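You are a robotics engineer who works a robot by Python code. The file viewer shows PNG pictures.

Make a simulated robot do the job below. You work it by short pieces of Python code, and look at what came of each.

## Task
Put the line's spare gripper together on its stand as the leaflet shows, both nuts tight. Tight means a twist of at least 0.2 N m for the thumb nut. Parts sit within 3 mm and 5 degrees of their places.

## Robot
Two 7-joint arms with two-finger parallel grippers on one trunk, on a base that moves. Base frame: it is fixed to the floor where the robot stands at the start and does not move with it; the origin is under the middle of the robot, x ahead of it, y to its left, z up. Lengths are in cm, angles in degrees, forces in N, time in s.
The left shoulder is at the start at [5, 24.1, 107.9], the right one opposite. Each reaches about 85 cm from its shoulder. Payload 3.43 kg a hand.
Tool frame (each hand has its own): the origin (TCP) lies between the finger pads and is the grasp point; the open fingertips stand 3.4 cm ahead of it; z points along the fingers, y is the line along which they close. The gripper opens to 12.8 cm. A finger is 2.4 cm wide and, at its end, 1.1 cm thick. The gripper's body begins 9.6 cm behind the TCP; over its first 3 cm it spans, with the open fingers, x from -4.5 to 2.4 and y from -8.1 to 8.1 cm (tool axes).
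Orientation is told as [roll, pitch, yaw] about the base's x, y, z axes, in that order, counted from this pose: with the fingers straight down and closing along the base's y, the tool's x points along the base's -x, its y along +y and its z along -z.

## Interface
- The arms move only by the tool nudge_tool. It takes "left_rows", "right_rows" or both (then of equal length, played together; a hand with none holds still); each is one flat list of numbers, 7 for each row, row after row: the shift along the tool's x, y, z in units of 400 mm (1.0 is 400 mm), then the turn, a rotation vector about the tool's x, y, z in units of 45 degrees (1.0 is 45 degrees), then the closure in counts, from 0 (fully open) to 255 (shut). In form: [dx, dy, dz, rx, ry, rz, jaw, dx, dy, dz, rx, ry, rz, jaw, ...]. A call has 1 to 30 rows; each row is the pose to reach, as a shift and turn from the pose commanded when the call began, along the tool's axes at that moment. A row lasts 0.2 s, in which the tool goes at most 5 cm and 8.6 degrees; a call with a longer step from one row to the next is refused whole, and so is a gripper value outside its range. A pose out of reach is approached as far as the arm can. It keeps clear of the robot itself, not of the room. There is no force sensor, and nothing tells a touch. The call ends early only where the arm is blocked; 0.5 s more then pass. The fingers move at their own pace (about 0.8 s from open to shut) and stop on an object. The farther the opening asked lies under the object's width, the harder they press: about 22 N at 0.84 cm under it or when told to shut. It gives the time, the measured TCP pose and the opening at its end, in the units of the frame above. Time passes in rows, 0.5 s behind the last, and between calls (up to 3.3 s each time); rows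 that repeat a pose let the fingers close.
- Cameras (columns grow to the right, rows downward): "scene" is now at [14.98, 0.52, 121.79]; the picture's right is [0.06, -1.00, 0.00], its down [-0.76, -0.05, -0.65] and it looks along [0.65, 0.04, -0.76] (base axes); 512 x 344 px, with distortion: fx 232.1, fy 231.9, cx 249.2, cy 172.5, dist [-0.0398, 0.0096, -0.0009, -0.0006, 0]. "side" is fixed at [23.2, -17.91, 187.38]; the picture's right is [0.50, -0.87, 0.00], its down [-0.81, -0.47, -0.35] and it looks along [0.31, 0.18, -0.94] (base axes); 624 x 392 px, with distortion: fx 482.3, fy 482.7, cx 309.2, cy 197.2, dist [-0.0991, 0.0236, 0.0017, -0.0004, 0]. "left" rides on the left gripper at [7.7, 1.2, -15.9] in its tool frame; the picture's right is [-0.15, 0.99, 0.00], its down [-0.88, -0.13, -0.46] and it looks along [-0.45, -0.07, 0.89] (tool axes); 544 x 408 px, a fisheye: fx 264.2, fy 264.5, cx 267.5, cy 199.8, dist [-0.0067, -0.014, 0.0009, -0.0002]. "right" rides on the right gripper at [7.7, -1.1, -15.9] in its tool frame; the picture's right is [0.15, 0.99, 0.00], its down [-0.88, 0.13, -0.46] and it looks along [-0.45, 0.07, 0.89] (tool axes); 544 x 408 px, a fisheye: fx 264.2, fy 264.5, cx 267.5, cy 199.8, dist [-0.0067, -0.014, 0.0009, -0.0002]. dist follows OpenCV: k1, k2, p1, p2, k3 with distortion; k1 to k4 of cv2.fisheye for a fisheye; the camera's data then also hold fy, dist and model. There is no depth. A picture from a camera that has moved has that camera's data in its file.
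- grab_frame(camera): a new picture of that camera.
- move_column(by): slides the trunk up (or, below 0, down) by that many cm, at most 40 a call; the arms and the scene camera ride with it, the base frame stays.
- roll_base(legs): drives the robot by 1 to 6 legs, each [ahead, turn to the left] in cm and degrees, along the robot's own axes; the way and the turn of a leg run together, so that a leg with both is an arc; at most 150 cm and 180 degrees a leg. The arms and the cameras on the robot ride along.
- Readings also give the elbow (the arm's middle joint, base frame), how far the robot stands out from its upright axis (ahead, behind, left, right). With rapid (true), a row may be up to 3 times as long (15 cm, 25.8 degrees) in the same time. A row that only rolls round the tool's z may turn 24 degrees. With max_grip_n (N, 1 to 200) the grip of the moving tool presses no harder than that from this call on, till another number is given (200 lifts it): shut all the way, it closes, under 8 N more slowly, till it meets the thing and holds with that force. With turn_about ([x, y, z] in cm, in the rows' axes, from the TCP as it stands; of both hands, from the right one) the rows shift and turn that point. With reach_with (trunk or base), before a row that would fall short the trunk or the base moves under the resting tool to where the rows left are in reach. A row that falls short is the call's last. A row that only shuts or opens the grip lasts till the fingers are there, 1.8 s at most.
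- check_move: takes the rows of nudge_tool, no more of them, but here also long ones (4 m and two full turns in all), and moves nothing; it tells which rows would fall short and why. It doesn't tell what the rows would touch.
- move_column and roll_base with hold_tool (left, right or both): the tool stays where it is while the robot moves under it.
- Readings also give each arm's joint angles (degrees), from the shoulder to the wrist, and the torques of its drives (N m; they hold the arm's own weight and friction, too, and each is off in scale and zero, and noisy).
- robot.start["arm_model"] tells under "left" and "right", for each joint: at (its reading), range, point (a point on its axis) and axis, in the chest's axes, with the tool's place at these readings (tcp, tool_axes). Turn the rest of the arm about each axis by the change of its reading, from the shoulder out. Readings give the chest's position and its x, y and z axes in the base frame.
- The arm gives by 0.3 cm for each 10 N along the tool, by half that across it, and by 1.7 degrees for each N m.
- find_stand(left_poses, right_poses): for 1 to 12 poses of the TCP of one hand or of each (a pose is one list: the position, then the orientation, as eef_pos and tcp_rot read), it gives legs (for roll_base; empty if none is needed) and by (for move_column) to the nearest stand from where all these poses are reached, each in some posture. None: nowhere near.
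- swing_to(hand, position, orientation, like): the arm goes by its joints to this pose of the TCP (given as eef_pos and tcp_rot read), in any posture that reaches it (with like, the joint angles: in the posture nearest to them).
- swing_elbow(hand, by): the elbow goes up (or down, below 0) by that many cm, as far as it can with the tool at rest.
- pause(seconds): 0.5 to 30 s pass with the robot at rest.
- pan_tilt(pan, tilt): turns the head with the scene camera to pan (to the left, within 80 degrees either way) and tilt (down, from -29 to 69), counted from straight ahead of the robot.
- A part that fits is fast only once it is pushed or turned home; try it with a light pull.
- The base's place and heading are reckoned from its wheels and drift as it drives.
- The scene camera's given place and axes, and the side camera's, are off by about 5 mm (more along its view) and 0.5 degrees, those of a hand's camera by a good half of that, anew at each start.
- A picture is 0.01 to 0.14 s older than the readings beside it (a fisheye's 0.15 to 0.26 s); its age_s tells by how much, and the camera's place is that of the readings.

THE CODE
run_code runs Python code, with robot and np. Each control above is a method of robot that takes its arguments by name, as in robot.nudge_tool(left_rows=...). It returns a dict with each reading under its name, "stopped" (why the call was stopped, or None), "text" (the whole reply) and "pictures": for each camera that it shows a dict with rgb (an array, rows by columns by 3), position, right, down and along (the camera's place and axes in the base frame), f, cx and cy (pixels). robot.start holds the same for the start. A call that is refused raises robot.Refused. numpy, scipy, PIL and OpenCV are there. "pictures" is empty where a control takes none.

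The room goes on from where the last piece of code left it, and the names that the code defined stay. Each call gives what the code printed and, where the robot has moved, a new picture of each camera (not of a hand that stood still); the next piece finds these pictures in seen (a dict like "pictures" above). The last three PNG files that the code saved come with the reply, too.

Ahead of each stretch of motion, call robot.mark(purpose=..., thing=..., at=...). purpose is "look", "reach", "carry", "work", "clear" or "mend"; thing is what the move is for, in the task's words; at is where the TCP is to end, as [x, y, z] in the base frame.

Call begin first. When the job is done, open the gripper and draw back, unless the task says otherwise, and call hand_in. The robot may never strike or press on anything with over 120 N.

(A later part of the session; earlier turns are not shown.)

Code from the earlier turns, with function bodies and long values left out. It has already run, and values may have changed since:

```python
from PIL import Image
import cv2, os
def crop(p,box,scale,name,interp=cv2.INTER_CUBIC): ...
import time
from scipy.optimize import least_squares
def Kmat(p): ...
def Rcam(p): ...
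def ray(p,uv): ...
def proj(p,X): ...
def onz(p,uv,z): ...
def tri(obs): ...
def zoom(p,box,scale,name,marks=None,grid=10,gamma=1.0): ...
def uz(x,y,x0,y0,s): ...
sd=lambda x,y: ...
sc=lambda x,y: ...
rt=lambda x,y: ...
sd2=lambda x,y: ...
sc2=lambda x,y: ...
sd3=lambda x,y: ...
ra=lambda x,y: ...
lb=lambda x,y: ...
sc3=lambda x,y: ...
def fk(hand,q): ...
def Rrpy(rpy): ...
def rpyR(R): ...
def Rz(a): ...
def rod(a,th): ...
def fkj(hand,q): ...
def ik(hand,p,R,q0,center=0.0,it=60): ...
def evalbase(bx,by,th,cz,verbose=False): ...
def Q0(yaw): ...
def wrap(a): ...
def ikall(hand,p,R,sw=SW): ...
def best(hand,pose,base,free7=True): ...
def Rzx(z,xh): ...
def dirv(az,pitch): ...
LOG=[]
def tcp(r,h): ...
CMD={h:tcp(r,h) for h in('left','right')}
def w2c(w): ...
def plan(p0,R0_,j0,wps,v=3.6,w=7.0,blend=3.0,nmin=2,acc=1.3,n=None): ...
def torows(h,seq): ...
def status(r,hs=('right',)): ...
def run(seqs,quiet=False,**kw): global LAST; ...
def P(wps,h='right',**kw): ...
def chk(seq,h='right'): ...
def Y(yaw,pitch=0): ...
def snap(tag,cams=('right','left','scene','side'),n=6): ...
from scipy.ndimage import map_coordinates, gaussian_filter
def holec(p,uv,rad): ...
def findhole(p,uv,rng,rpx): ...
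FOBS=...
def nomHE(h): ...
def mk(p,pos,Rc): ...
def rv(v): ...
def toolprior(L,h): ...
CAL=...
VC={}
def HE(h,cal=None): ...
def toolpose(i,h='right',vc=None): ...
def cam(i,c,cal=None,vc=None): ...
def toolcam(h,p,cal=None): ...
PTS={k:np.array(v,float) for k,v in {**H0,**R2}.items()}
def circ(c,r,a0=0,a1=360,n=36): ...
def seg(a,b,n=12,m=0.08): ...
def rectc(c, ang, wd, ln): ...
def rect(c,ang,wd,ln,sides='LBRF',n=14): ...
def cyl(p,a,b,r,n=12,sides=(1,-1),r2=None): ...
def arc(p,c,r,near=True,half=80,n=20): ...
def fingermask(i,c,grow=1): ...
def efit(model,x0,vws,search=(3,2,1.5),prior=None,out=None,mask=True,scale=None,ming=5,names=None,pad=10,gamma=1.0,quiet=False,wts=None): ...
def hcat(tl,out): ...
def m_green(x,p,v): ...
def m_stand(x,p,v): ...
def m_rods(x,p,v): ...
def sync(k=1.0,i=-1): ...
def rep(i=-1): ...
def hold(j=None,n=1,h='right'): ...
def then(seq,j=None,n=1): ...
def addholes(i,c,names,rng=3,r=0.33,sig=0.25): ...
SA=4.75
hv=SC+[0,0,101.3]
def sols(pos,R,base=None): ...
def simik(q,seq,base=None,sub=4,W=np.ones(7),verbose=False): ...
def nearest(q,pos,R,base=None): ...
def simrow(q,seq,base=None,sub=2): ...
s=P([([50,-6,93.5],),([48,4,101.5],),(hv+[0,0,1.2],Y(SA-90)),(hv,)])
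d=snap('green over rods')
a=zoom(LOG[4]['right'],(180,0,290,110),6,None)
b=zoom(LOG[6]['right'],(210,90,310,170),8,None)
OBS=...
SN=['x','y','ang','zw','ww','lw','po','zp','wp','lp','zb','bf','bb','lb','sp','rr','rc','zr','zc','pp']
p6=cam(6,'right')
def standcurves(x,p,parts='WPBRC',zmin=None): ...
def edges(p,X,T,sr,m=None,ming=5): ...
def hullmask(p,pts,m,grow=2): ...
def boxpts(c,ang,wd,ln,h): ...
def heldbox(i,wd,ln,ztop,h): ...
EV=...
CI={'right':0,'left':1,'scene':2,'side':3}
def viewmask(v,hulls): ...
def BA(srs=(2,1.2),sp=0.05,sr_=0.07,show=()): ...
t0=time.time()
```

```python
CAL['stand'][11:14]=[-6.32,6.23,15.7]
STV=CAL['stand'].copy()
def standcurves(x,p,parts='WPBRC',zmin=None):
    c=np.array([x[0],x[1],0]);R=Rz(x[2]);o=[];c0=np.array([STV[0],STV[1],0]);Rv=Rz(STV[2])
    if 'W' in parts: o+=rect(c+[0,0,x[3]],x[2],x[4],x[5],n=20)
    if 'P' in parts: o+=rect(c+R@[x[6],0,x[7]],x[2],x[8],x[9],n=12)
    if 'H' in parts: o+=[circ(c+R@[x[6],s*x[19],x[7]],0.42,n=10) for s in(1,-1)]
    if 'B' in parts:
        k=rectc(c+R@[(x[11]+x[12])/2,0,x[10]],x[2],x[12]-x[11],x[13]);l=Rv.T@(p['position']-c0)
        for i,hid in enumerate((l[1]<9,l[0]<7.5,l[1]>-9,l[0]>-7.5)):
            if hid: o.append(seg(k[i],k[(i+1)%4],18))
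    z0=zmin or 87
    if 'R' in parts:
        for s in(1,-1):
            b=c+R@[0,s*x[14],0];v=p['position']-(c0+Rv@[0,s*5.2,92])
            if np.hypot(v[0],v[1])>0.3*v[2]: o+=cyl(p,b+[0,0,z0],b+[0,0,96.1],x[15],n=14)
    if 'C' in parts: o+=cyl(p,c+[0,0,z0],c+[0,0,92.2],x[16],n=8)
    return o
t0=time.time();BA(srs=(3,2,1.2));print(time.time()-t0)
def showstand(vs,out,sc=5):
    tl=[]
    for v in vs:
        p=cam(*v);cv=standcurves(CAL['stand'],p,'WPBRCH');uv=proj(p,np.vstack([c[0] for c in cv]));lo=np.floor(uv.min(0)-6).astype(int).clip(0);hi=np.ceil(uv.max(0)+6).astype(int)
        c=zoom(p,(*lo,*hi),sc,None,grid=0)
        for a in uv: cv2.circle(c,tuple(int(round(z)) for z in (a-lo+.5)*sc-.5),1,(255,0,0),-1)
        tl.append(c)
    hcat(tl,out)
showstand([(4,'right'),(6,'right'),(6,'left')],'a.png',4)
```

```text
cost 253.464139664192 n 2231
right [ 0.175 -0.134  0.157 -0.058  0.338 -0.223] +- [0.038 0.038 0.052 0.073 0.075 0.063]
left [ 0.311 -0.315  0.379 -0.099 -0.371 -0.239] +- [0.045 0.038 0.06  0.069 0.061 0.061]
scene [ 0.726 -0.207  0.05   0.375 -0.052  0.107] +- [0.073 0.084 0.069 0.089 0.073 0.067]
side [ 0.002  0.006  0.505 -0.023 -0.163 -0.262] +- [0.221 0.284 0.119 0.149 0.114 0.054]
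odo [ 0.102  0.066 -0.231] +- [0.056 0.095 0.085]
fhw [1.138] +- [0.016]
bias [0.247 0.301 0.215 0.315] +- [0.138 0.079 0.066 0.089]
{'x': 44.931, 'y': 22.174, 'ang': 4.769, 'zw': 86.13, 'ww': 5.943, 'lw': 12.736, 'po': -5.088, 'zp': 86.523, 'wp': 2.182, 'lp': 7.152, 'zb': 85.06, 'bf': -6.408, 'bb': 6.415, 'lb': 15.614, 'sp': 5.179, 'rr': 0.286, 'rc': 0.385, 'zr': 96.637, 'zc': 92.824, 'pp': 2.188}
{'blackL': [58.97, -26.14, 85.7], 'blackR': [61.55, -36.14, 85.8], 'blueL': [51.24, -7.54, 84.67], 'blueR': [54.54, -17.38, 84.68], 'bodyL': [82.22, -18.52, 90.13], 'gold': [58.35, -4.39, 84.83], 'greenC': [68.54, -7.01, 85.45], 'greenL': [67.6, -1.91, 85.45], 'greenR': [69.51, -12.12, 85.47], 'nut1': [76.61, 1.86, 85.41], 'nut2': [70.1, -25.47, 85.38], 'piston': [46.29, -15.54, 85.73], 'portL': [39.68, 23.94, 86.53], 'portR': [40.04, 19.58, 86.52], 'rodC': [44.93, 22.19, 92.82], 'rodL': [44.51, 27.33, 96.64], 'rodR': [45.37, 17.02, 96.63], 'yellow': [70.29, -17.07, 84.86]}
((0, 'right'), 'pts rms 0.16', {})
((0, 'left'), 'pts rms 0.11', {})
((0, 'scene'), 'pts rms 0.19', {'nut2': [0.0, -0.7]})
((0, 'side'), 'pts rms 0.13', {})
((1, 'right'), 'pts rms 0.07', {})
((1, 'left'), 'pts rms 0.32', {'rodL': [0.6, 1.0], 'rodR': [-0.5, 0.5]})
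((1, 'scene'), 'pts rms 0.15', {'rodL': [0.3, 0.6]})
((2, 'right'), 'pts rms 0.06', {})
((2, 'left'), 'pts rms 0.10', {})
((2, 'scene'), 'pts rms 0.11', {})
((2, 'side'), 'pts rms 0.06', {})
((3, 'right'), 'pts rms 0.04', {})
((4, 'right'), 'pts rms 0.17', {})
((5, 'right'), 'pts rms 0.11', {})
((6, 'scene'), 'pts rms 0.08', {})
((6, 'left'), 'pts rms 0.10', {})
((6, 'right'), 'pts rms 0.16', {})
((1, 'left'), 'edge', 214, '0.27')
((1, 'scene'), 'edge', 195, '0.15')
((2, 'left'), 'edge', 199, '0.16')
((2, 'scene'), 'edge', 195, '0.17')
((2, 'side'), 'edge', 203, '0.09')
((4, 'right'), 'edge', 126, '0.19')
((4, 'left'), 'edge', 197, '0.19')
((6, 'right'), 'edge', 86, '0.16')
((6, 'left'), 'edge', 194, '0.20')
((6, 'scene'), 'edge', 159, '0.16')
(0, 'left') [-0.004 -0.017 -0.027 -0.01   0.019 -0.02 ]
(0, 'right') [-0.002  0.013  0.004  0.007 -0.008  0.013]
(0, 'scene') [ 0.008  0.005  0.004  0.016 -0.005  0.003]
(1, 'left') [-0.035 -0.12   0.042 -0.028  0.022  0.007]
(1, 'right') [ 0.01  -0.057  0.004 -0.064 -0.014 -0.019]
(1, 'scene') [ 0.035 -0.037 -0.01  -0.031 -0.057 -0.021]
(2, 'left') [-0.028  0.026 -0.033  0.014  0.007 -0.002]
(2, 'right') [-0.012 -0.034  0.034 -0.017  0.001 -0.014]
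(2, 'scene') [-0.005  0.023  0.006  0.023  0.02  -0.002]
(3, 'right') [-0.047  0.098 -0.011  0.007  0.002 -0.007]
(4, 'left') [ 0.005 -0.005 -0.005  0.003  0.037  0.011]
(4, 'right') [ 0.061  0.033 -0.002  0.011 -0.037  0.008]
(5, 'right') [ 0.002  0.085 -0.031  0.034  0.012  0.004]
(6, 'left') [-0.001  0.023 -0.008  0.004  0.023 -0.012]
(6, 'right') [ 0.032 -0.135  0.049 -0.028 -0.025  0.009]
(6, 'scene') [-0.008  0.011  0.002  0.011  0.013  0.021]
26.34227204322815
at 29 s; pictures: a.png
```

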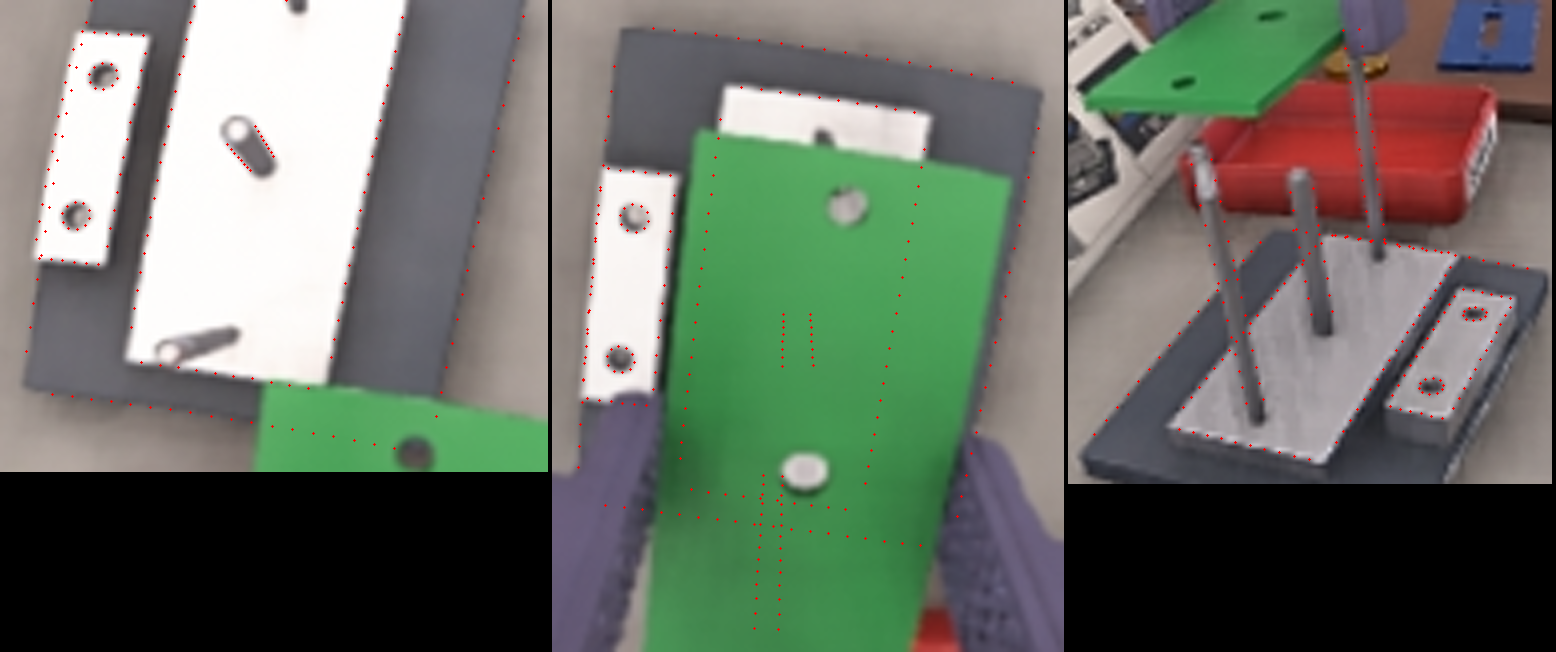

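```python
def efit(model,x0,vws,search=(3,2,1.3),prior=None,out=None,mask=True,scale=None,ming=5,names=None,pad=10,gamma=1.0,quiet=False,wts=None,hulls=None):
    vws=[(i+len(LOG) if i<0 else i,c) for i,c in vws]
    x=np.array(x0,float);xi=x.copy();cs={v:cam(*v) for v in vws};ms={}
    for v in vws:
        m=fingermask(*v) if mask else np.zeros(cs[v]['rgb'].shape[:2],np.uint8)
        for hp in (hulls or []): m=hullmask(cs[v],hp,m,1)
        ms[v]=m
    def allp(x,v):
        cv=model(x,cs[v],v);return np.vstack([c[0] for c in cv]),np.vstack([c[1] for c in cv])
    sg=np.full(len(x),10.) if prior is None else np.array(prior,float)
    for sr in search:
        ob={v:edges(cs[v],*allp(x,v),sr,ms[v],ming) for v in vws}
        def f(x):
            rs=[]
            for v in vws:
                o,nn,ok,w,con=ob[v];e=((proj(cs[v],allp(x,v)[0])-o)*nn).sum(1)-CAL['bias'][CI[v[1]]]*con;rs.append((e*w*(wts or {}).get(v[1],1)/0.3)[ok])
            return np.concatenate(rs+[(x-xi)/sg])
        s_=least_squares(f,x,loss='soft_l1' if sr>2 else 'cauchy',f_scale=1.2,x_scale=0.1);x=s_.x
    sd_=np.sqrt(np.diag(np.linalg.pinv(s_.jac.T@s_.jac)))
    if not quiet: print(names or '',x,'+-',sd_,'rms px %.2f n %d'%(np.median(np.abs(s_.fun))*0.3*1.48,len(s_.fun)))
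    if out:
        tl=[]
        for v in vws:
            p=cs[v];uv=proj(p,allp(x,v)[0]);lo=np.floor(uv.min(0)-pad).astype(int).clip(0);hi=np.ceil(uv.max(0)+pad).astype(int)
            sc_=scale or int(np.clip(min(1400/len(vws)/(hi[0]-lo[0]),800/(hi[1]-lo[1])),2,14))
            c=zoom(p,(*lo,*hi),sc_,None,grid=0,gamma=gamma);o,nn,ok,w,con=ob[v]
            for a,b,k in zip(uv,o,ok):
                cv2.circle(c,tuple(int(round(z)) for z in (a-lo+.5)*sc_-.5),1,(0,255,255),-1)
                if k: cv2.circle(c,tuple(int(round(z)) for z in (b-lo+.5)*sc_-.5),1,(255,0,0),-1)
            tl.append(c)
        hcat(tl,out)
    return x
def localize(i,c,parts='WPBRC',hulls=(),sp=0.12,sr_=0.1,extra=None,quiet=False):
    if i<0:i+=len(LOG)
    v=(i,c);VC[v]=np.zeros(6);m=viewmask(v,hulls)
    for sr in(3,2,1.2):
        p=cam(*v);cv=standcurves(CAL['stand'],p,parts)+(extra(p) if extra else []);X=np.vstack([a[0] for a in cv]);o,nn,ok,w,con=edges(p,X,np.vstack([a[1] for a in cv]),sr,m)
        def f(e):
            q=cam(*v,None,{v:e});return np.r_[((((proj(q,X)-o)*nn).sum(1)-CAL['bias'][CI[c]]*con)*w/0.4)[ok],e/[sp,sp,sp,sr_,sr_,sr_]]
        s=least_squares(f,VC[v],loss='soft_l1' if sr>2 else 'cauchy',x_scale=0.1);VC[v]=s.x
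    if not quiet: print('loc',v,s.x,'n',int(ok.sum()),'rms %.2f'%(np.median(np.abs(s.fun))*0.4*1.48))
def xform(cv,c,R): return [(a@R.T+c,t@R.T) for a,t in cv]
def Rpose(x): return Rz(x[3])@rv([x[4],x[5],0])      # x: cx,cy,cz,ang,rx,ry
def SFrame():
    st=CAL['stand'];return np.array([st[0],st[1],0]),Rz(st[2])
def tos(X):
    c,R=SFrame();return (np.array(X)-c)@R
def froms(l):
    c,R=SFrame();return c+R@np.array(l,float)
def m_gplate(x,p,v):
    cv=rect([0,0,0],0,x[6],12.4,sides='LBRF' if v[1]=='right' else ('BR' if v[1]=='left' else 'LBR'),n=20)
    cv+=[circ([0,0,0],x[7],n=14,a0=0,a1=180 if v[1]=='right' else 360)]+[circ([0,5.19,0],x[8],n=14)]
    if v[1]=='left': cv+=rect([0,0,-x[9]],0,x[6],12.4,sides='LF',n=20)
    return xform(cv,x[:3],Rpose(x))
tp,tR=toolpose(6)
X=efit(m_gplate,[tp[0],tp[1],tp[2]-2.95,4.75,0,0,5.6,.44,.35,.3],[(6,'right'),(6,'left')],prior=[1,1,1,3,3,3,.05,.1,.1,.2],out='a.png')
print('centre in stand frame',tos(X[:3]),'angle',X[3]-CAL['stand'][2],'in tool',tR.T@(X[:3]-tp))
X1=efit(m_gplate,X,[(6,'right')],prior=[1,1,1,3,3,3,.05,.1,.1,.2]);print(tos(X1[:3]))
X2=efit(m_gplate,X,[(6,'left'),(6,'scene')],prior=[1,1,1,3,3,3,.05,.1,.1,.2]);print(tos(X2[:3]))
```

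```text
[45.1   21.972 98.52   4.814  0.024  0.08   5.572  0.436  0.323  0.436] +- [0.005 0.007 0.01  0.078 0.095 0.269 0.012 0.009 0.011 0.02 ] rms px 0.19 n 146
centre in stand frame [ 0.151 -0.215 98.52 ] angle 0.04494036099810472 in tool [0.145 0.015 2.791]
 [45.097 21.972 98.54   4.842  0.302 -0.227  5.564  0.437  0.297  0.436] +- [0.008 0.013 0.061 0.079 0.419 0.592 0.022 0.013 0.011 0.2  ] rms px 0.17 n 84
[ 0.148 -0.215 98.54 ]
 [45.119 21.943 98.515  4.837  0.101  0.163  5.546  0.467  0.369  0.459] +- [0.018 0.015 0.011 0.251 0.136 0.359 0.047 0.018 0.021 0.02 ] rms px 0.16 n 112
[ 0.168 -0.246 98.515]
at 29 s; pictures: a.png
```

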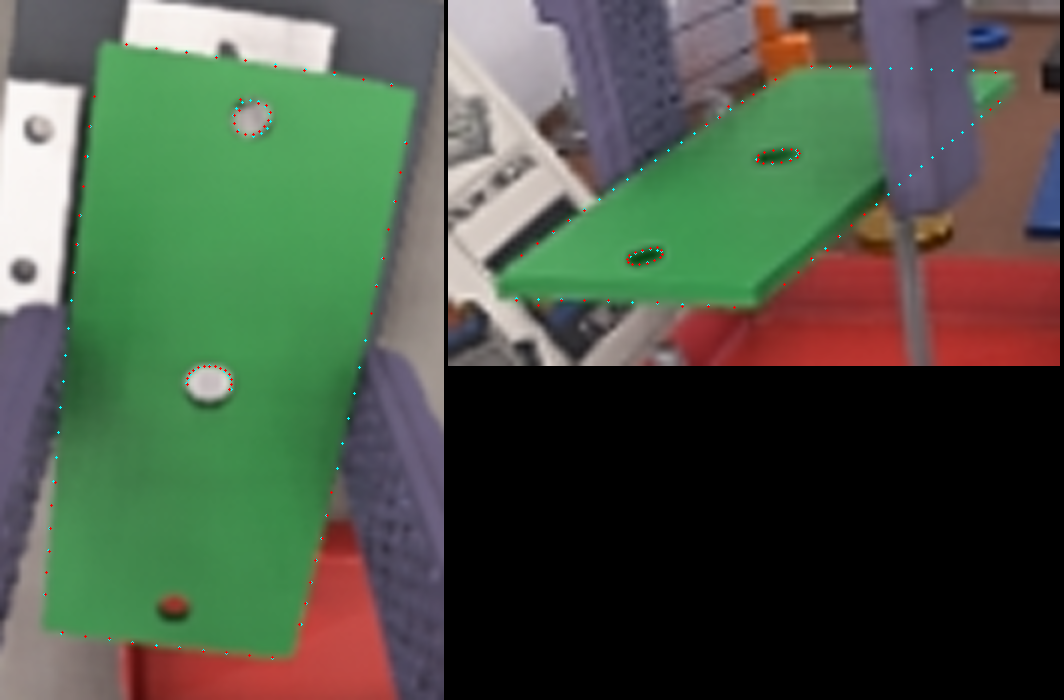

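```python
def rel(dp,drot=None,n=None,j=None,holdn=2,v=1.5,quiet=False,about=None,**kw):
    """move by dp (base axes) and turn by drot (rotvec deg, base axes)"""
    p,R=CMD['right'];dp=np.array(dp,float);Rd=np.eye(3) if drot is None else rv(drot)
    if about is not None: dp=dp+(np.array(about)+Rd@(p-about))-p
    s=P([(p+dp,Rd@R,j)],v=v,acc=v*0.5,n=n,nmin=1)
    return run({'right':then(s,n=holdn)},quiet=quiet,**kw)
def sdir(l): return SFrame()[1]@np.array(l,float)
def measure_green(tag,out='a.png',z=None):
    d=snap(tag);rep();i=len(LOG)-1;hb=[heldbox(i,5.6,12.6,2.75,.5)]
    localize(i,'right','WPB',hb);localize(i,'left','WPBRC',hb)
    tp,tR=toolpose(i);c=tp+tR@[0.145,0.015,2.79]
    X=efit(m_gplate,[*c,4.8,0,0,5.57,.44,.33,.43],[(i,'right'),(i,'left')],prior=[1,1,1,3,3,3,.05,.1,.1,.2],out=out)
    print('centre in stand frame',tos(X[:3]),'angle',X[3]-CAL['stand'][2],'in tool',tR.T@(X[:3]-tp));return X
robot.mark(purpose="carry",thing="green plate (step 2)",at=[44.93,22.05,90.0])
rel(sdir([-0.15,0.215,-1.15]),n=2)
X=measure_green('green at tips')
```

```text
right t=29.7 pos [ 44.85  22.27 100.16] rot [0.2, 0.1, -85.2] w 5.52 err [ 0.072 -0.132  0.01 ] [ 0.116 -0.191  0.05 ] 
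   q [90.5, 12.3, -81.7, 91.9, -89.2, 98.5, 13.3] tq [11.49, -0.78, 6.84, -0.53, 0.02, 0.07, 0.01] elb [52.23, -6.3, 119.23] chestz 118.73  
log 7 green at tips
tool [ 44.82   22.343 100.131] [  0.042  -0.028 -85.168] minus cmd [ 0.042 -0.058 -0.019] [-0.025 -0.044  0.082]
loc (7, 'right') [ 0.034 -0.08   0.098 -0.002 -0.03   0.005] n 82 rms 0.19
loc (7, 'left') [-0.008  0.019 -0.017  0.005  0.017 -0.013] n 188 rms 0.15
 [44.867 22.401 97.398  4.864 -0.109  0.024  5.566  0.427  0.309  0.418] +- [0.005 0.007 0.011 0.08  0.1   0.282 0.012 0.009 0.013 0.021] rms px 0.19 n 149
centre in stand frame [-0.045  0.232 97.398] angle 0.09536492983413059 in tool [0.138 0.022 2.832]
at 30 s; pictures: scene, right, side, a.png
```

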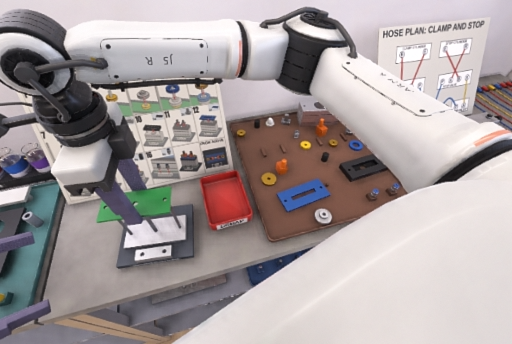

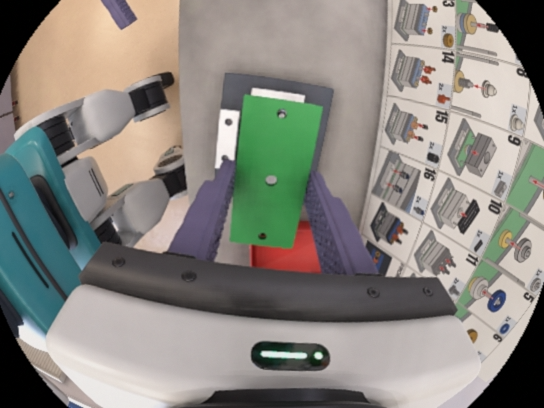

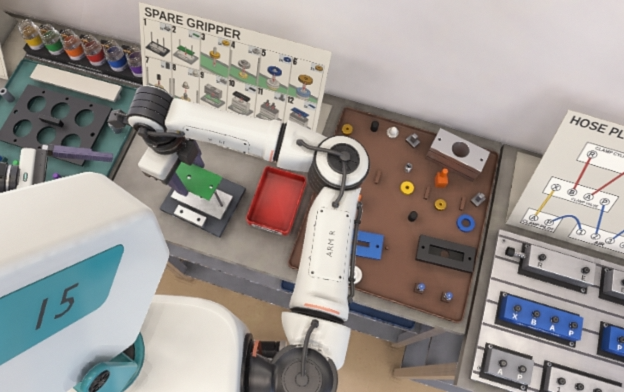

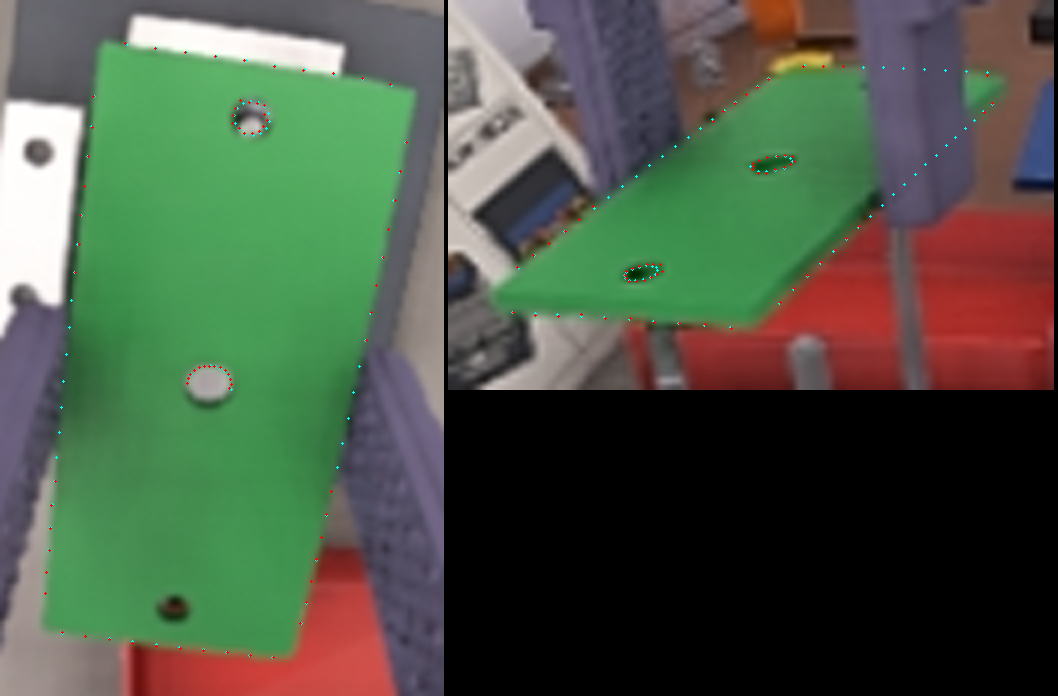

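```python
rel(sdir([0.04,-0.22,-0.12]),n=1)
X=measure_green('green at tips 2')
```

```text
right t=30.4 pos [ 44.75  22.22 100.04] rot [0.2, 0.1, -85.2] w 5.52 err [-0.086  0.034  0.01 ] [ 0.116 -0.191  0.05 ] 
   q [90.4, 12.6, -81.8, 92.2, -89.4, 98.4, 13.2] tq [11.26, -0.15, 6.96, -0.38, 0.0, 0.04, 0.01] elb [51.95, -6.67, 119.57] chestz 118.73  
log 8 green at tips 2
tool [44.81  22.197 99.966] [  0.113  -0.007 -85.155] minus cmd [-0.026  0.011 -0.064] [ 0.002 -0.113  0.095]
loc (8, 'right') [ 0.128 -0.076  0.096  0.012 -0.024 -0.003] n 84 rms 0.22
loc (8, 'left') [ 0.001  0.017 -0.013  0.007  0.018 -0.018] n 184 rms 0.17
 [44.956 22.263 97.231  4.834 -0.047  0.456  5.587  0.421  0.255  0.423] +- [0.005 0.007 0.012 0.075 0.117 0.259 0.012 0.008 0.011 0.021] rms px 0.17 n 150
centre in stand frame [ 0.032  0.087 97.231] angle 0.06505577208799274 in tool [0.139 0.023 2.831]
at 30 s; pictures: scene, side, a.png
```

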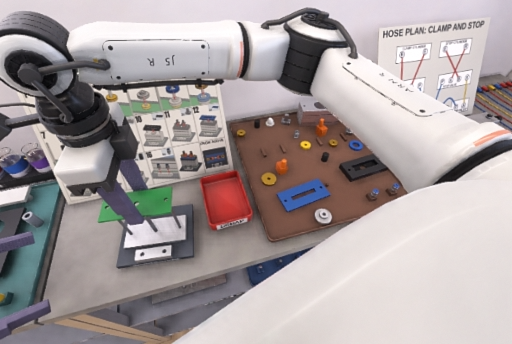

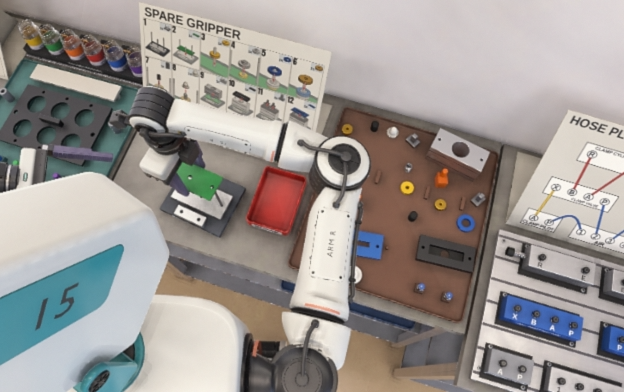

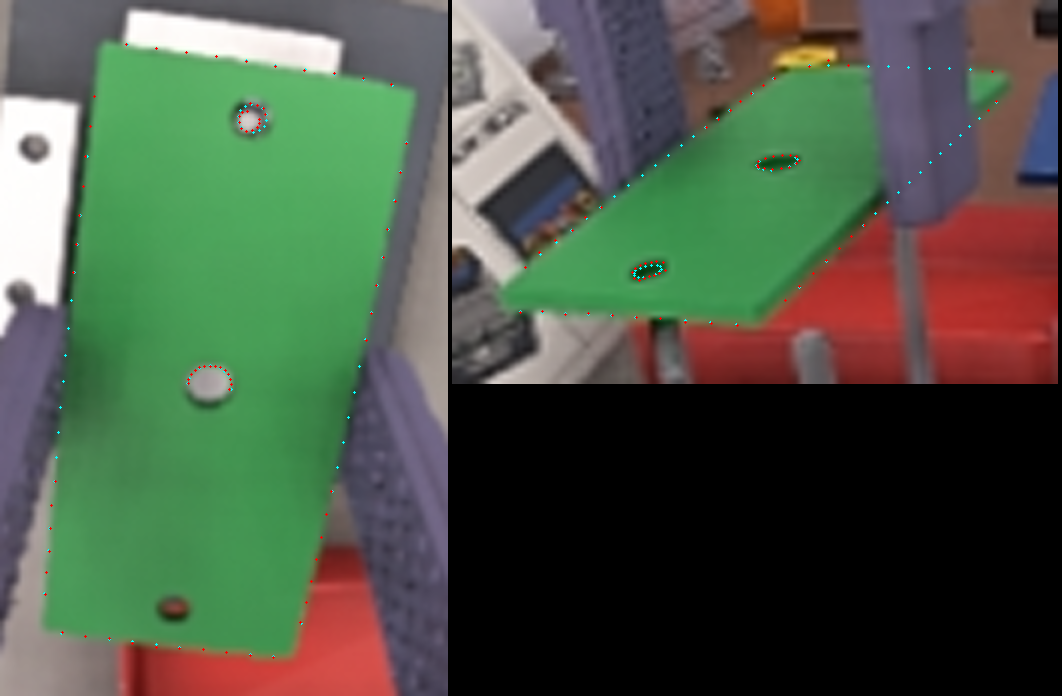

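```python
rel(sdir([-0.02,-0.06,-0.9]),n=3)
X=measure_green('green on tips')
a=zoom(LOG[-1]['right'],(230,85,330,255),5,None);b=zoom(LOG[-1]['left'],(205,30,310,130),8,None);hcat([a,b],'b.png')
```

```text
right t=31.5 pos [44.89 22.08 98.95] rot [0.2, 0.0, -85.2] w 5.52 err [ 0.069 -0.044 -0.18 ] [ 0.017 -0.199  0.05 ] 
   q [89.5, 12.8, -82.4, 92.6, -90.2, 97.5, 13.3] tq [11.69, -0.33, 6.98, -0.53, 0.01, -0.09, 0.01] elb [52.45, -6.82, 118.39] chestz 118.73  
log 9 green on tips
tool [44.885 22.192 98.93 ] [  0.058  -0.08  -85.133] minus cmd [ 0.064  0.067 -0.2  ] [-0.075 -0.065  0.117]
loc (9, 'right') [-0.008 -0.105  0.121 -0.    -0.01   0.048] n 82 rms 0.18
loc (9, 'left') [ 0.     0.013 -0.019  0.006  0.015 -0.013] n 178 rms 0.19
 [44.891 22.23  96.243  4.885 -0.102  0.283  5.579  0.423  0.205  0.418] +- [0.005 0.007 0.011 0.075 0.114 0.282 0.012 0.009 0.012 0.021] rms px 0.19 n 142
centre in stand frame [-0.035  0.059 96.243] angle 0.11581239247304076 in tool [0.145 0.023 2.808]
at 32 s; pictures: scene, right, side, a.png, b.png
```

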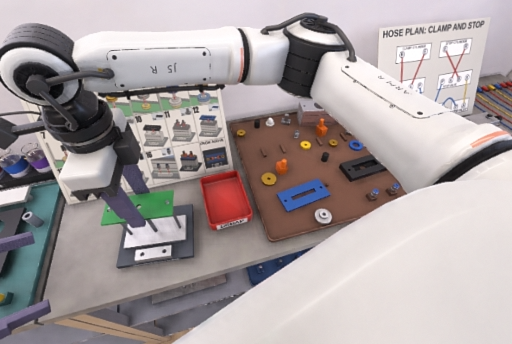

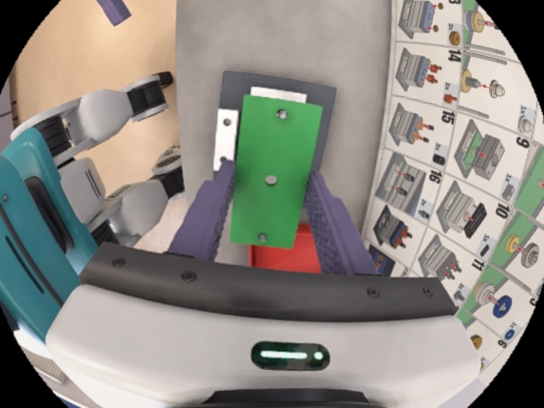

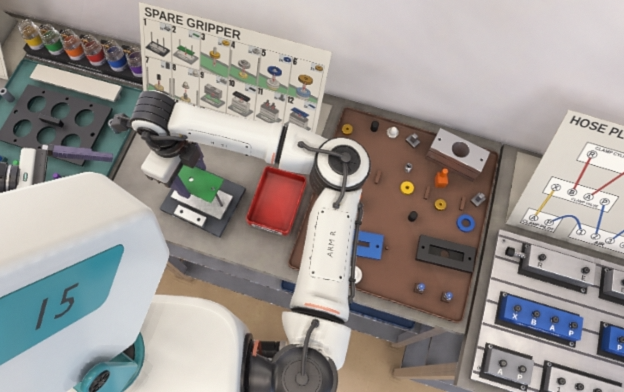

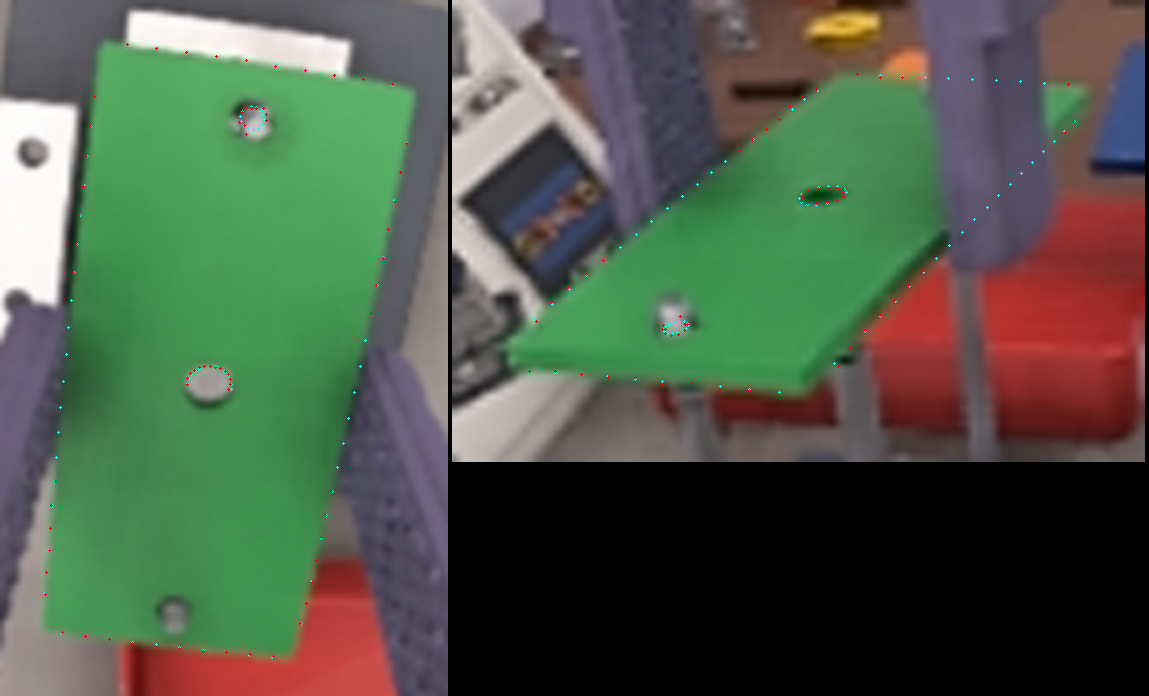

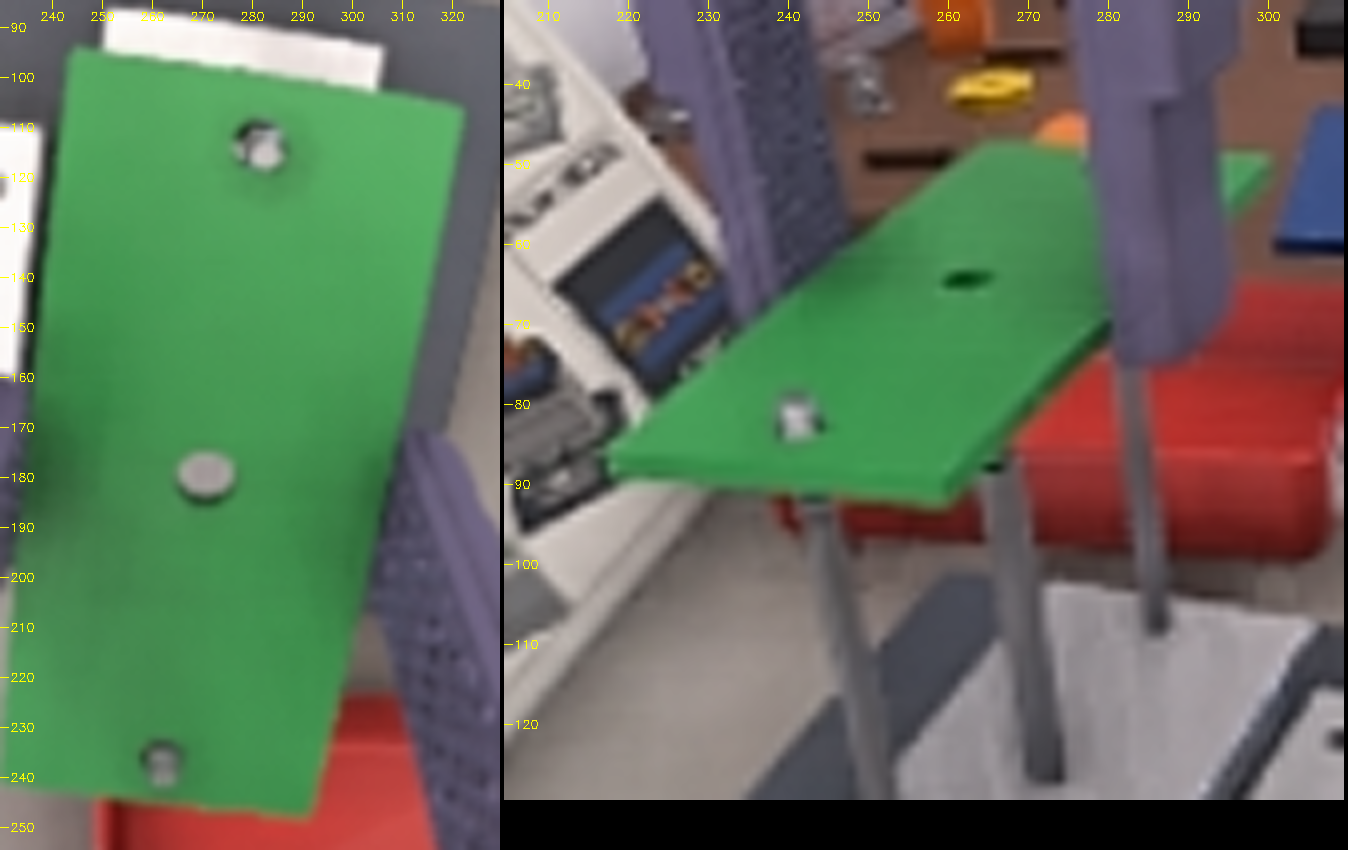

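```python
rel(sdir([0.01,-0.04,-9.2]),v=1.4)
X=measure_green('green low')
zoom(LOG[-1]['left'],(205,60,335,190),7,'b.png')
```

```text
right t=33.6 pos [44.83 22.01 89.97] rot [0.4, -0.1, -85.1] w 5.52 err [-0.004 -0.075  0.04 ] [-0.066 -0.407  0.15 ] 
   q [81.4, 13.1, -89.1, 92.6, -98.8, 89.5, 13.0] tq [10.26, -1.75, 6.8, 1.23, 0.59, -0.36, 0.07] elb [52.01, -7.03, 114.17] chestz 118.73  
log 10 green low
tool [44.83  22.109 89.944] [  0.328  -0.096 -85.093] minus cmd [-0.004  0.023  0.014] [-0.068 -0.335  0.157]
loc (10, 'right') [ 0.03  -0.049  0.075  0.018  0.018 -0.046] n 67 rms 0.24
loc (10, 'left') [ 0.01  -0.002 -0.016  0.038 -0.015  0.007] n 60 rms 0.20
 [44.869 22.173 87.662  4.505  1.251  0.497  5.622  0.43   0.363  0.392] +- [0.006 0.007 0.015 0.079 0.134 0.397 0.013 0.01  0.01  0.029] rms px 0.18 n 141
centre in stand frame [-0.062  0.004 87.662] angle -0.26360490268215653 in tool [0.115 0.005 2.357]
at 34 s; pictures: scene, right, side, a.png, b.png
```

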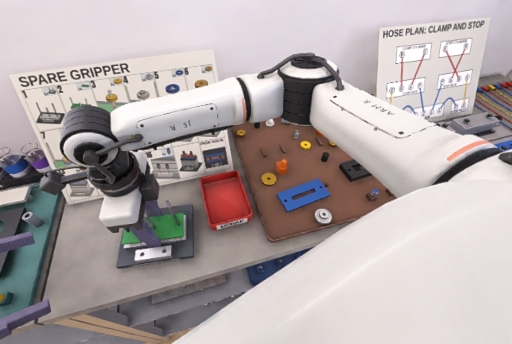

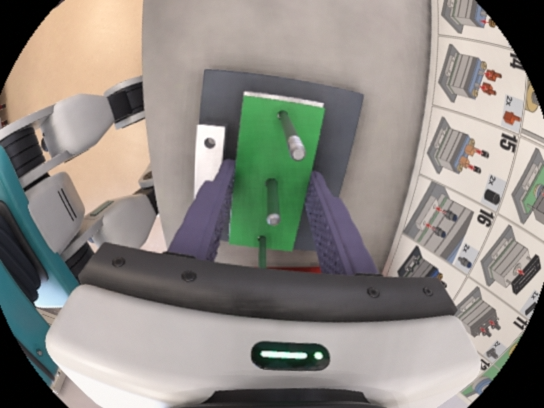

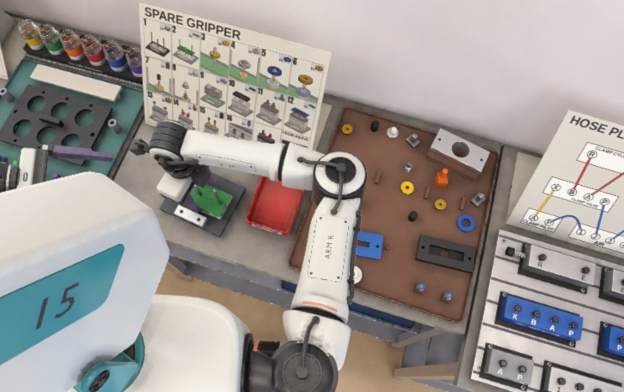

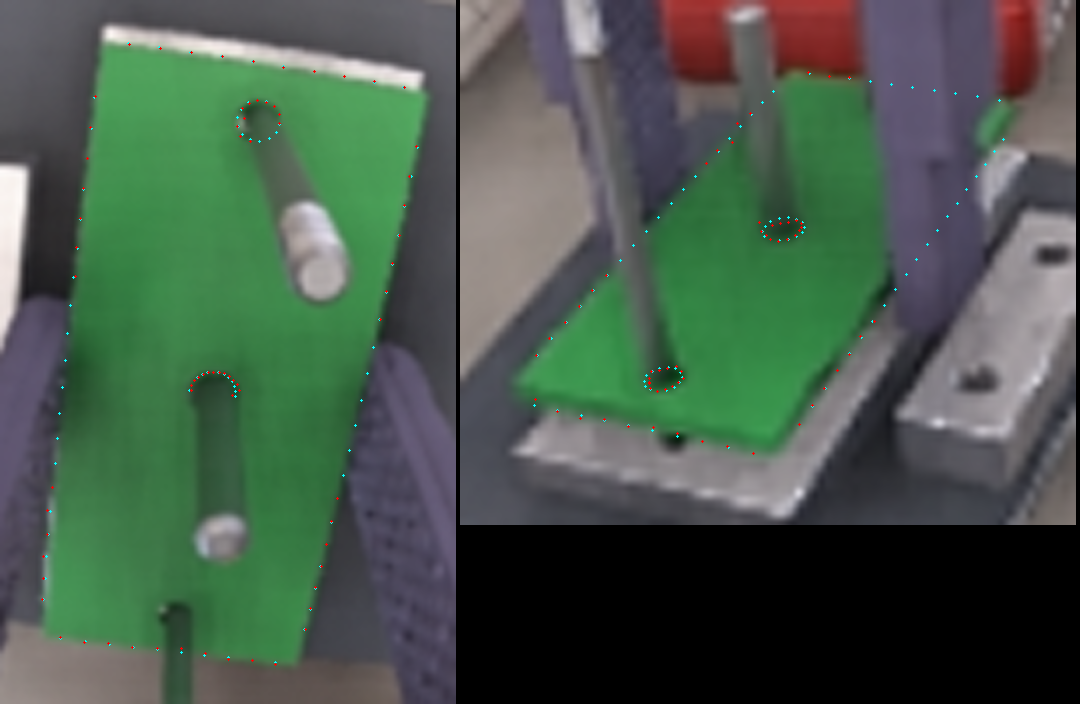

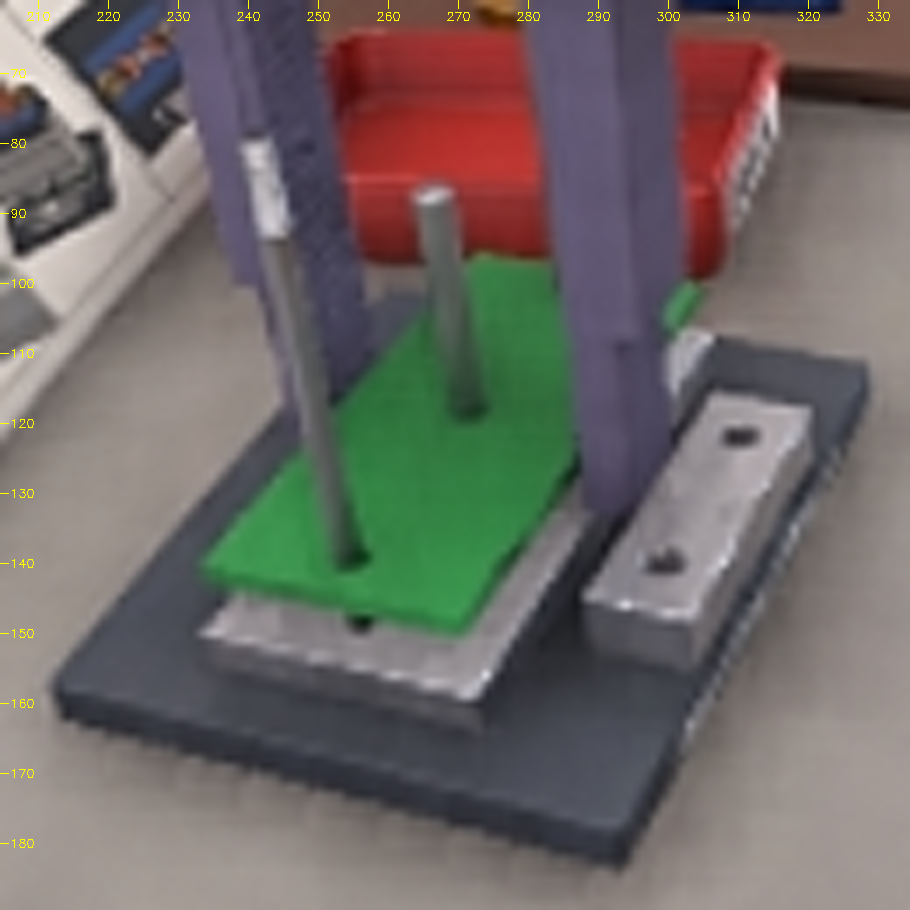

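```python
def ortho(v,z,box=(40,90,-42,8),res=0.05):
    p=cam(*v);xs=np.arange(box[1],box[0],-res);ys=np.arange(box[3],box[2],-res);Yg,Xg=np.meshgrid(ys,xs)
    uv=proj(p,np.c_[Xg.ravel(),Yg.ravel(),np.full(Xg.size,z)]).astype(np.float32).reshape(*Xg.shape,2)
    im=cv2.remap(p['rgb'],uv[...,0],uv[...,1],cv2.INTER_CUBIC)
    st=5 if box[1]-box[0]>20 else 1
    for x in np.arange(np.ceil(box[0]/st)*st,box[1],st): a=int((box[1]-x)/res);cv2.line(im,(0,a),(8,a),(255,255,0),1);cv2.putText(im,'%d'%x,(10,a+4),0,.4,(255,255,0),1)
    for y in np.arange(np.ceil(box[2]/st)*st,box[3],st): a=int((box[3]-y)/res);cv2.line(im,(a,0),(a,8),(255,255,0),1);cv2.putText(im,'%d'%y,(a-8,20),0,.4,(255,255,0),1)
    return im
Image.fromarray(ortho((0,'side'),84.8)).save('a.png')
def m_disk(x,p,v): # cx,cy,ztop,r,h
    o=[arc(p,[x[0],x[1],x[2]],x[3],near=False,half=85)]
    el=np.degrees(np.arctan2(p['position'][2]-x[2],np.hypot(*(p['position'][:2]-x[:2]))))
    return o+[arc(p,[x[0],x[1],x[2]-x[4]],x[3],near=True,half=70)]
for k,r_ in(('yellow',1.5),('gold',2.0)):
    efit(m_disk,[*PTS[k],r_,0.5],[(2,'right'),(5,'right'),(2,'scene'),(2,'left'),(2,'side')][:5 if k=='yellow' else 3],prior=[.1,.1,.1,.3,.3],names=k,out='b.png' if k=='yellow' else 'c.png',search=(2,1.3))
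```

```text
yellow [ 70.305 -17.1    84.825   1.487  -0.001] +- [0.011 0.009 0.022 0.01  0.034] rms px 0.16 n 205
gold [58.353 -4.406 84.884  1.909  0.131] +- [0.006 0.006 0.026 0.009 0.052] rms px 0.12 n 125
at 34 s; pictures: a.png, b.png, c.png
```

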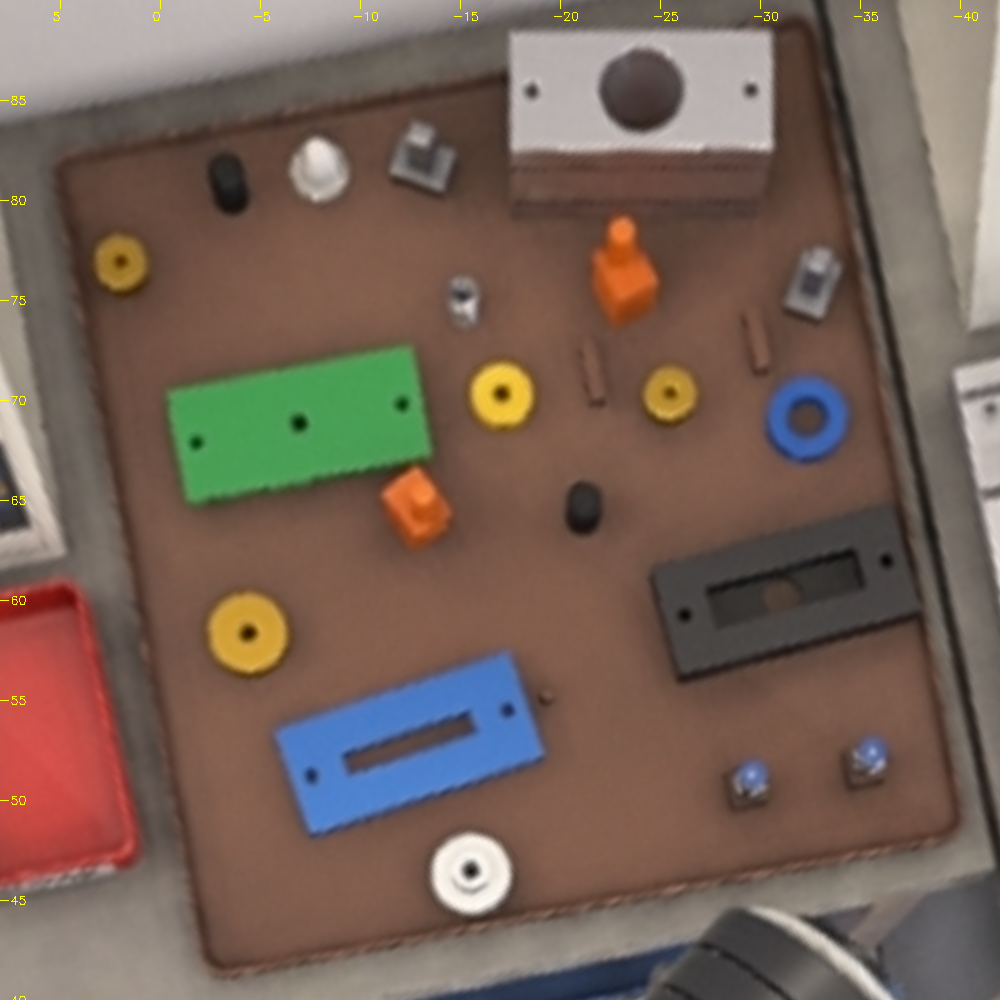

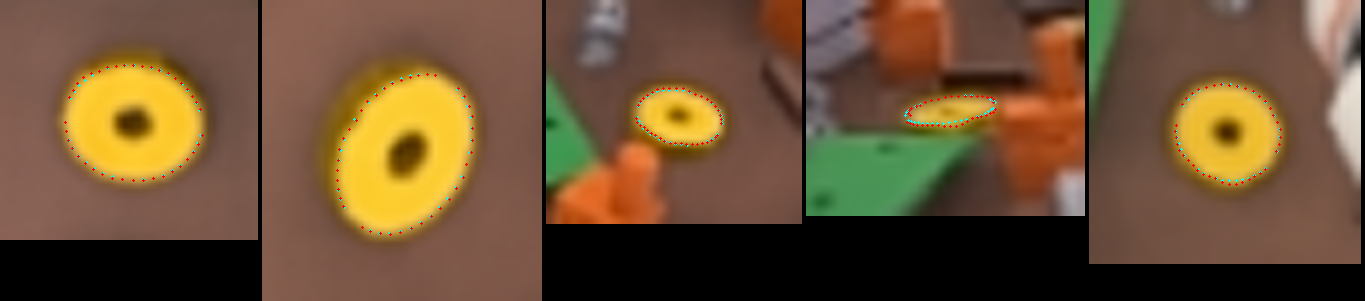

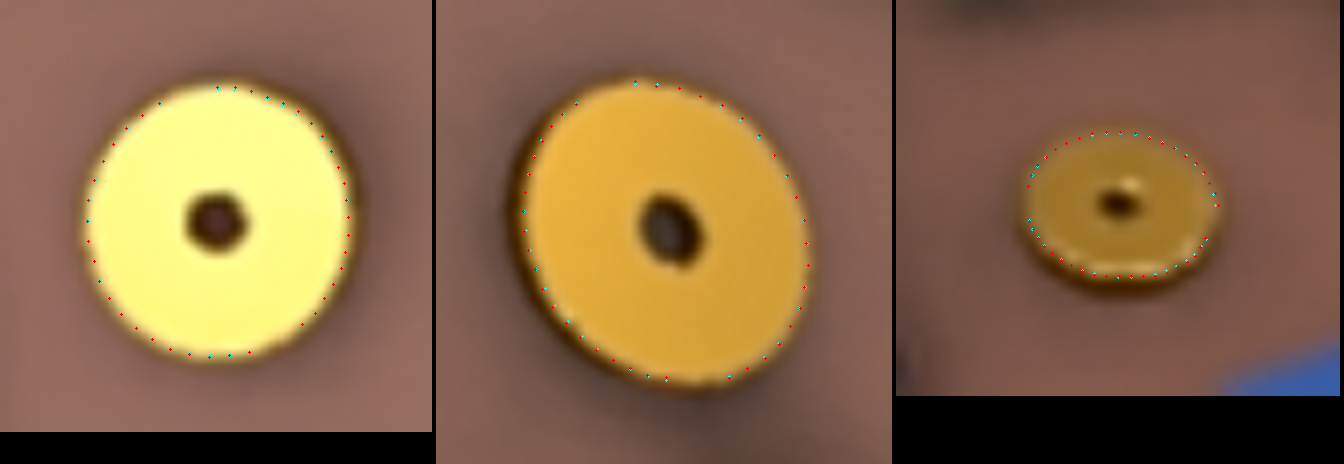

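```python
def go(seq,quiet=False,**kw):
    ss=seq if len(seq)<=30 else [seq[int(i)] for i in np.linspace(0,len(seq)-1,30)]
    c=robot.check_move(right_rows=torows('right',ss))
    if 'every row is in reach' not in c['text']: raise RuntimeError(c['text'])
    return run({'right':seq},quiet=quiet,**kw)
def here(dz=0): return CMD['right'][0]+[0,0,dz]
robot.mark(purpose="clear",thing="green plate (step 2)",at=list(here(11)))
run({'right':hold(w2c(6.7))},quiet=True)
tg=np.array([70.3,-17.1,89.3])
robot.mark(purpose="reach",thing="yellow washer (step 3)",at=list(tg))
s=P([(here(12.5),),([58,0,100],Y(-98),w2c(5)),(tg+[0,0,7],Y(-110),w2c(4.3)),(tg,)],blend=3)
r=go(then(s,n=2));d=snap('over yellow');rep()
def m_disk(x,p,v): return [circ(x[:3],x[3],n=40),circ(x[:3],x[4],n=14)]
def fitdisk(X0,r,rh=0.43,vs=None,zs=0.02,out='a.png',**kw):
    i=len(LOG)-1
    x=efit(m_disk,[*X0,r,rh],vs or [(i,'right')],prior=[1,1,zs,.1,.1],out=out,search=(4,2.5,1.3),pad=22,**kw)
    tp,tR=toolpose(i);print('in tool',tR.T@(x[:3]-tp),'minus tcp',x[:3]-tp);return x
x=fitdisk([70.3,-17.1,84.83],1.49)
zoom(d['left'],(205,60,335,190),7,'b.png')
```

```text
right t=39.1 pos [ 70.31 -16.94  89.5 ] rot [0.2, -0.1, -110.2] w 4.3 err [0.01 0.16 0.2 ] [-0.163 -0.153 -0.2  ] 
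   q [75.4, 69.3, -81.7, 84.5, -94.7, 84.2, -26.5] tq [8.28, 1.78, 6.65, -0.05, -0.04, -0.11, 0.04] elb [47.4, -36.1, 115.84] chestz 118.96  
log 11 over yellow
tool [ 70.326 -16.963  89.382] [   0.126   -0.099 -110.105] minus cmd [0.026 0.137 0.082] [-0.136 -0.084 -0.105]
 [ 70.259 -17.208  84.83    1.485   0.436] +- [0.007 0.011 0.02  0.005 0.011] rms px 0.16 n 59
in tool [-0.245  0.011  4.553] minus tcp [-0.067 -0.245 -4.552]
at 39 s; pictures: scene, right, side, a.png, b.png
```

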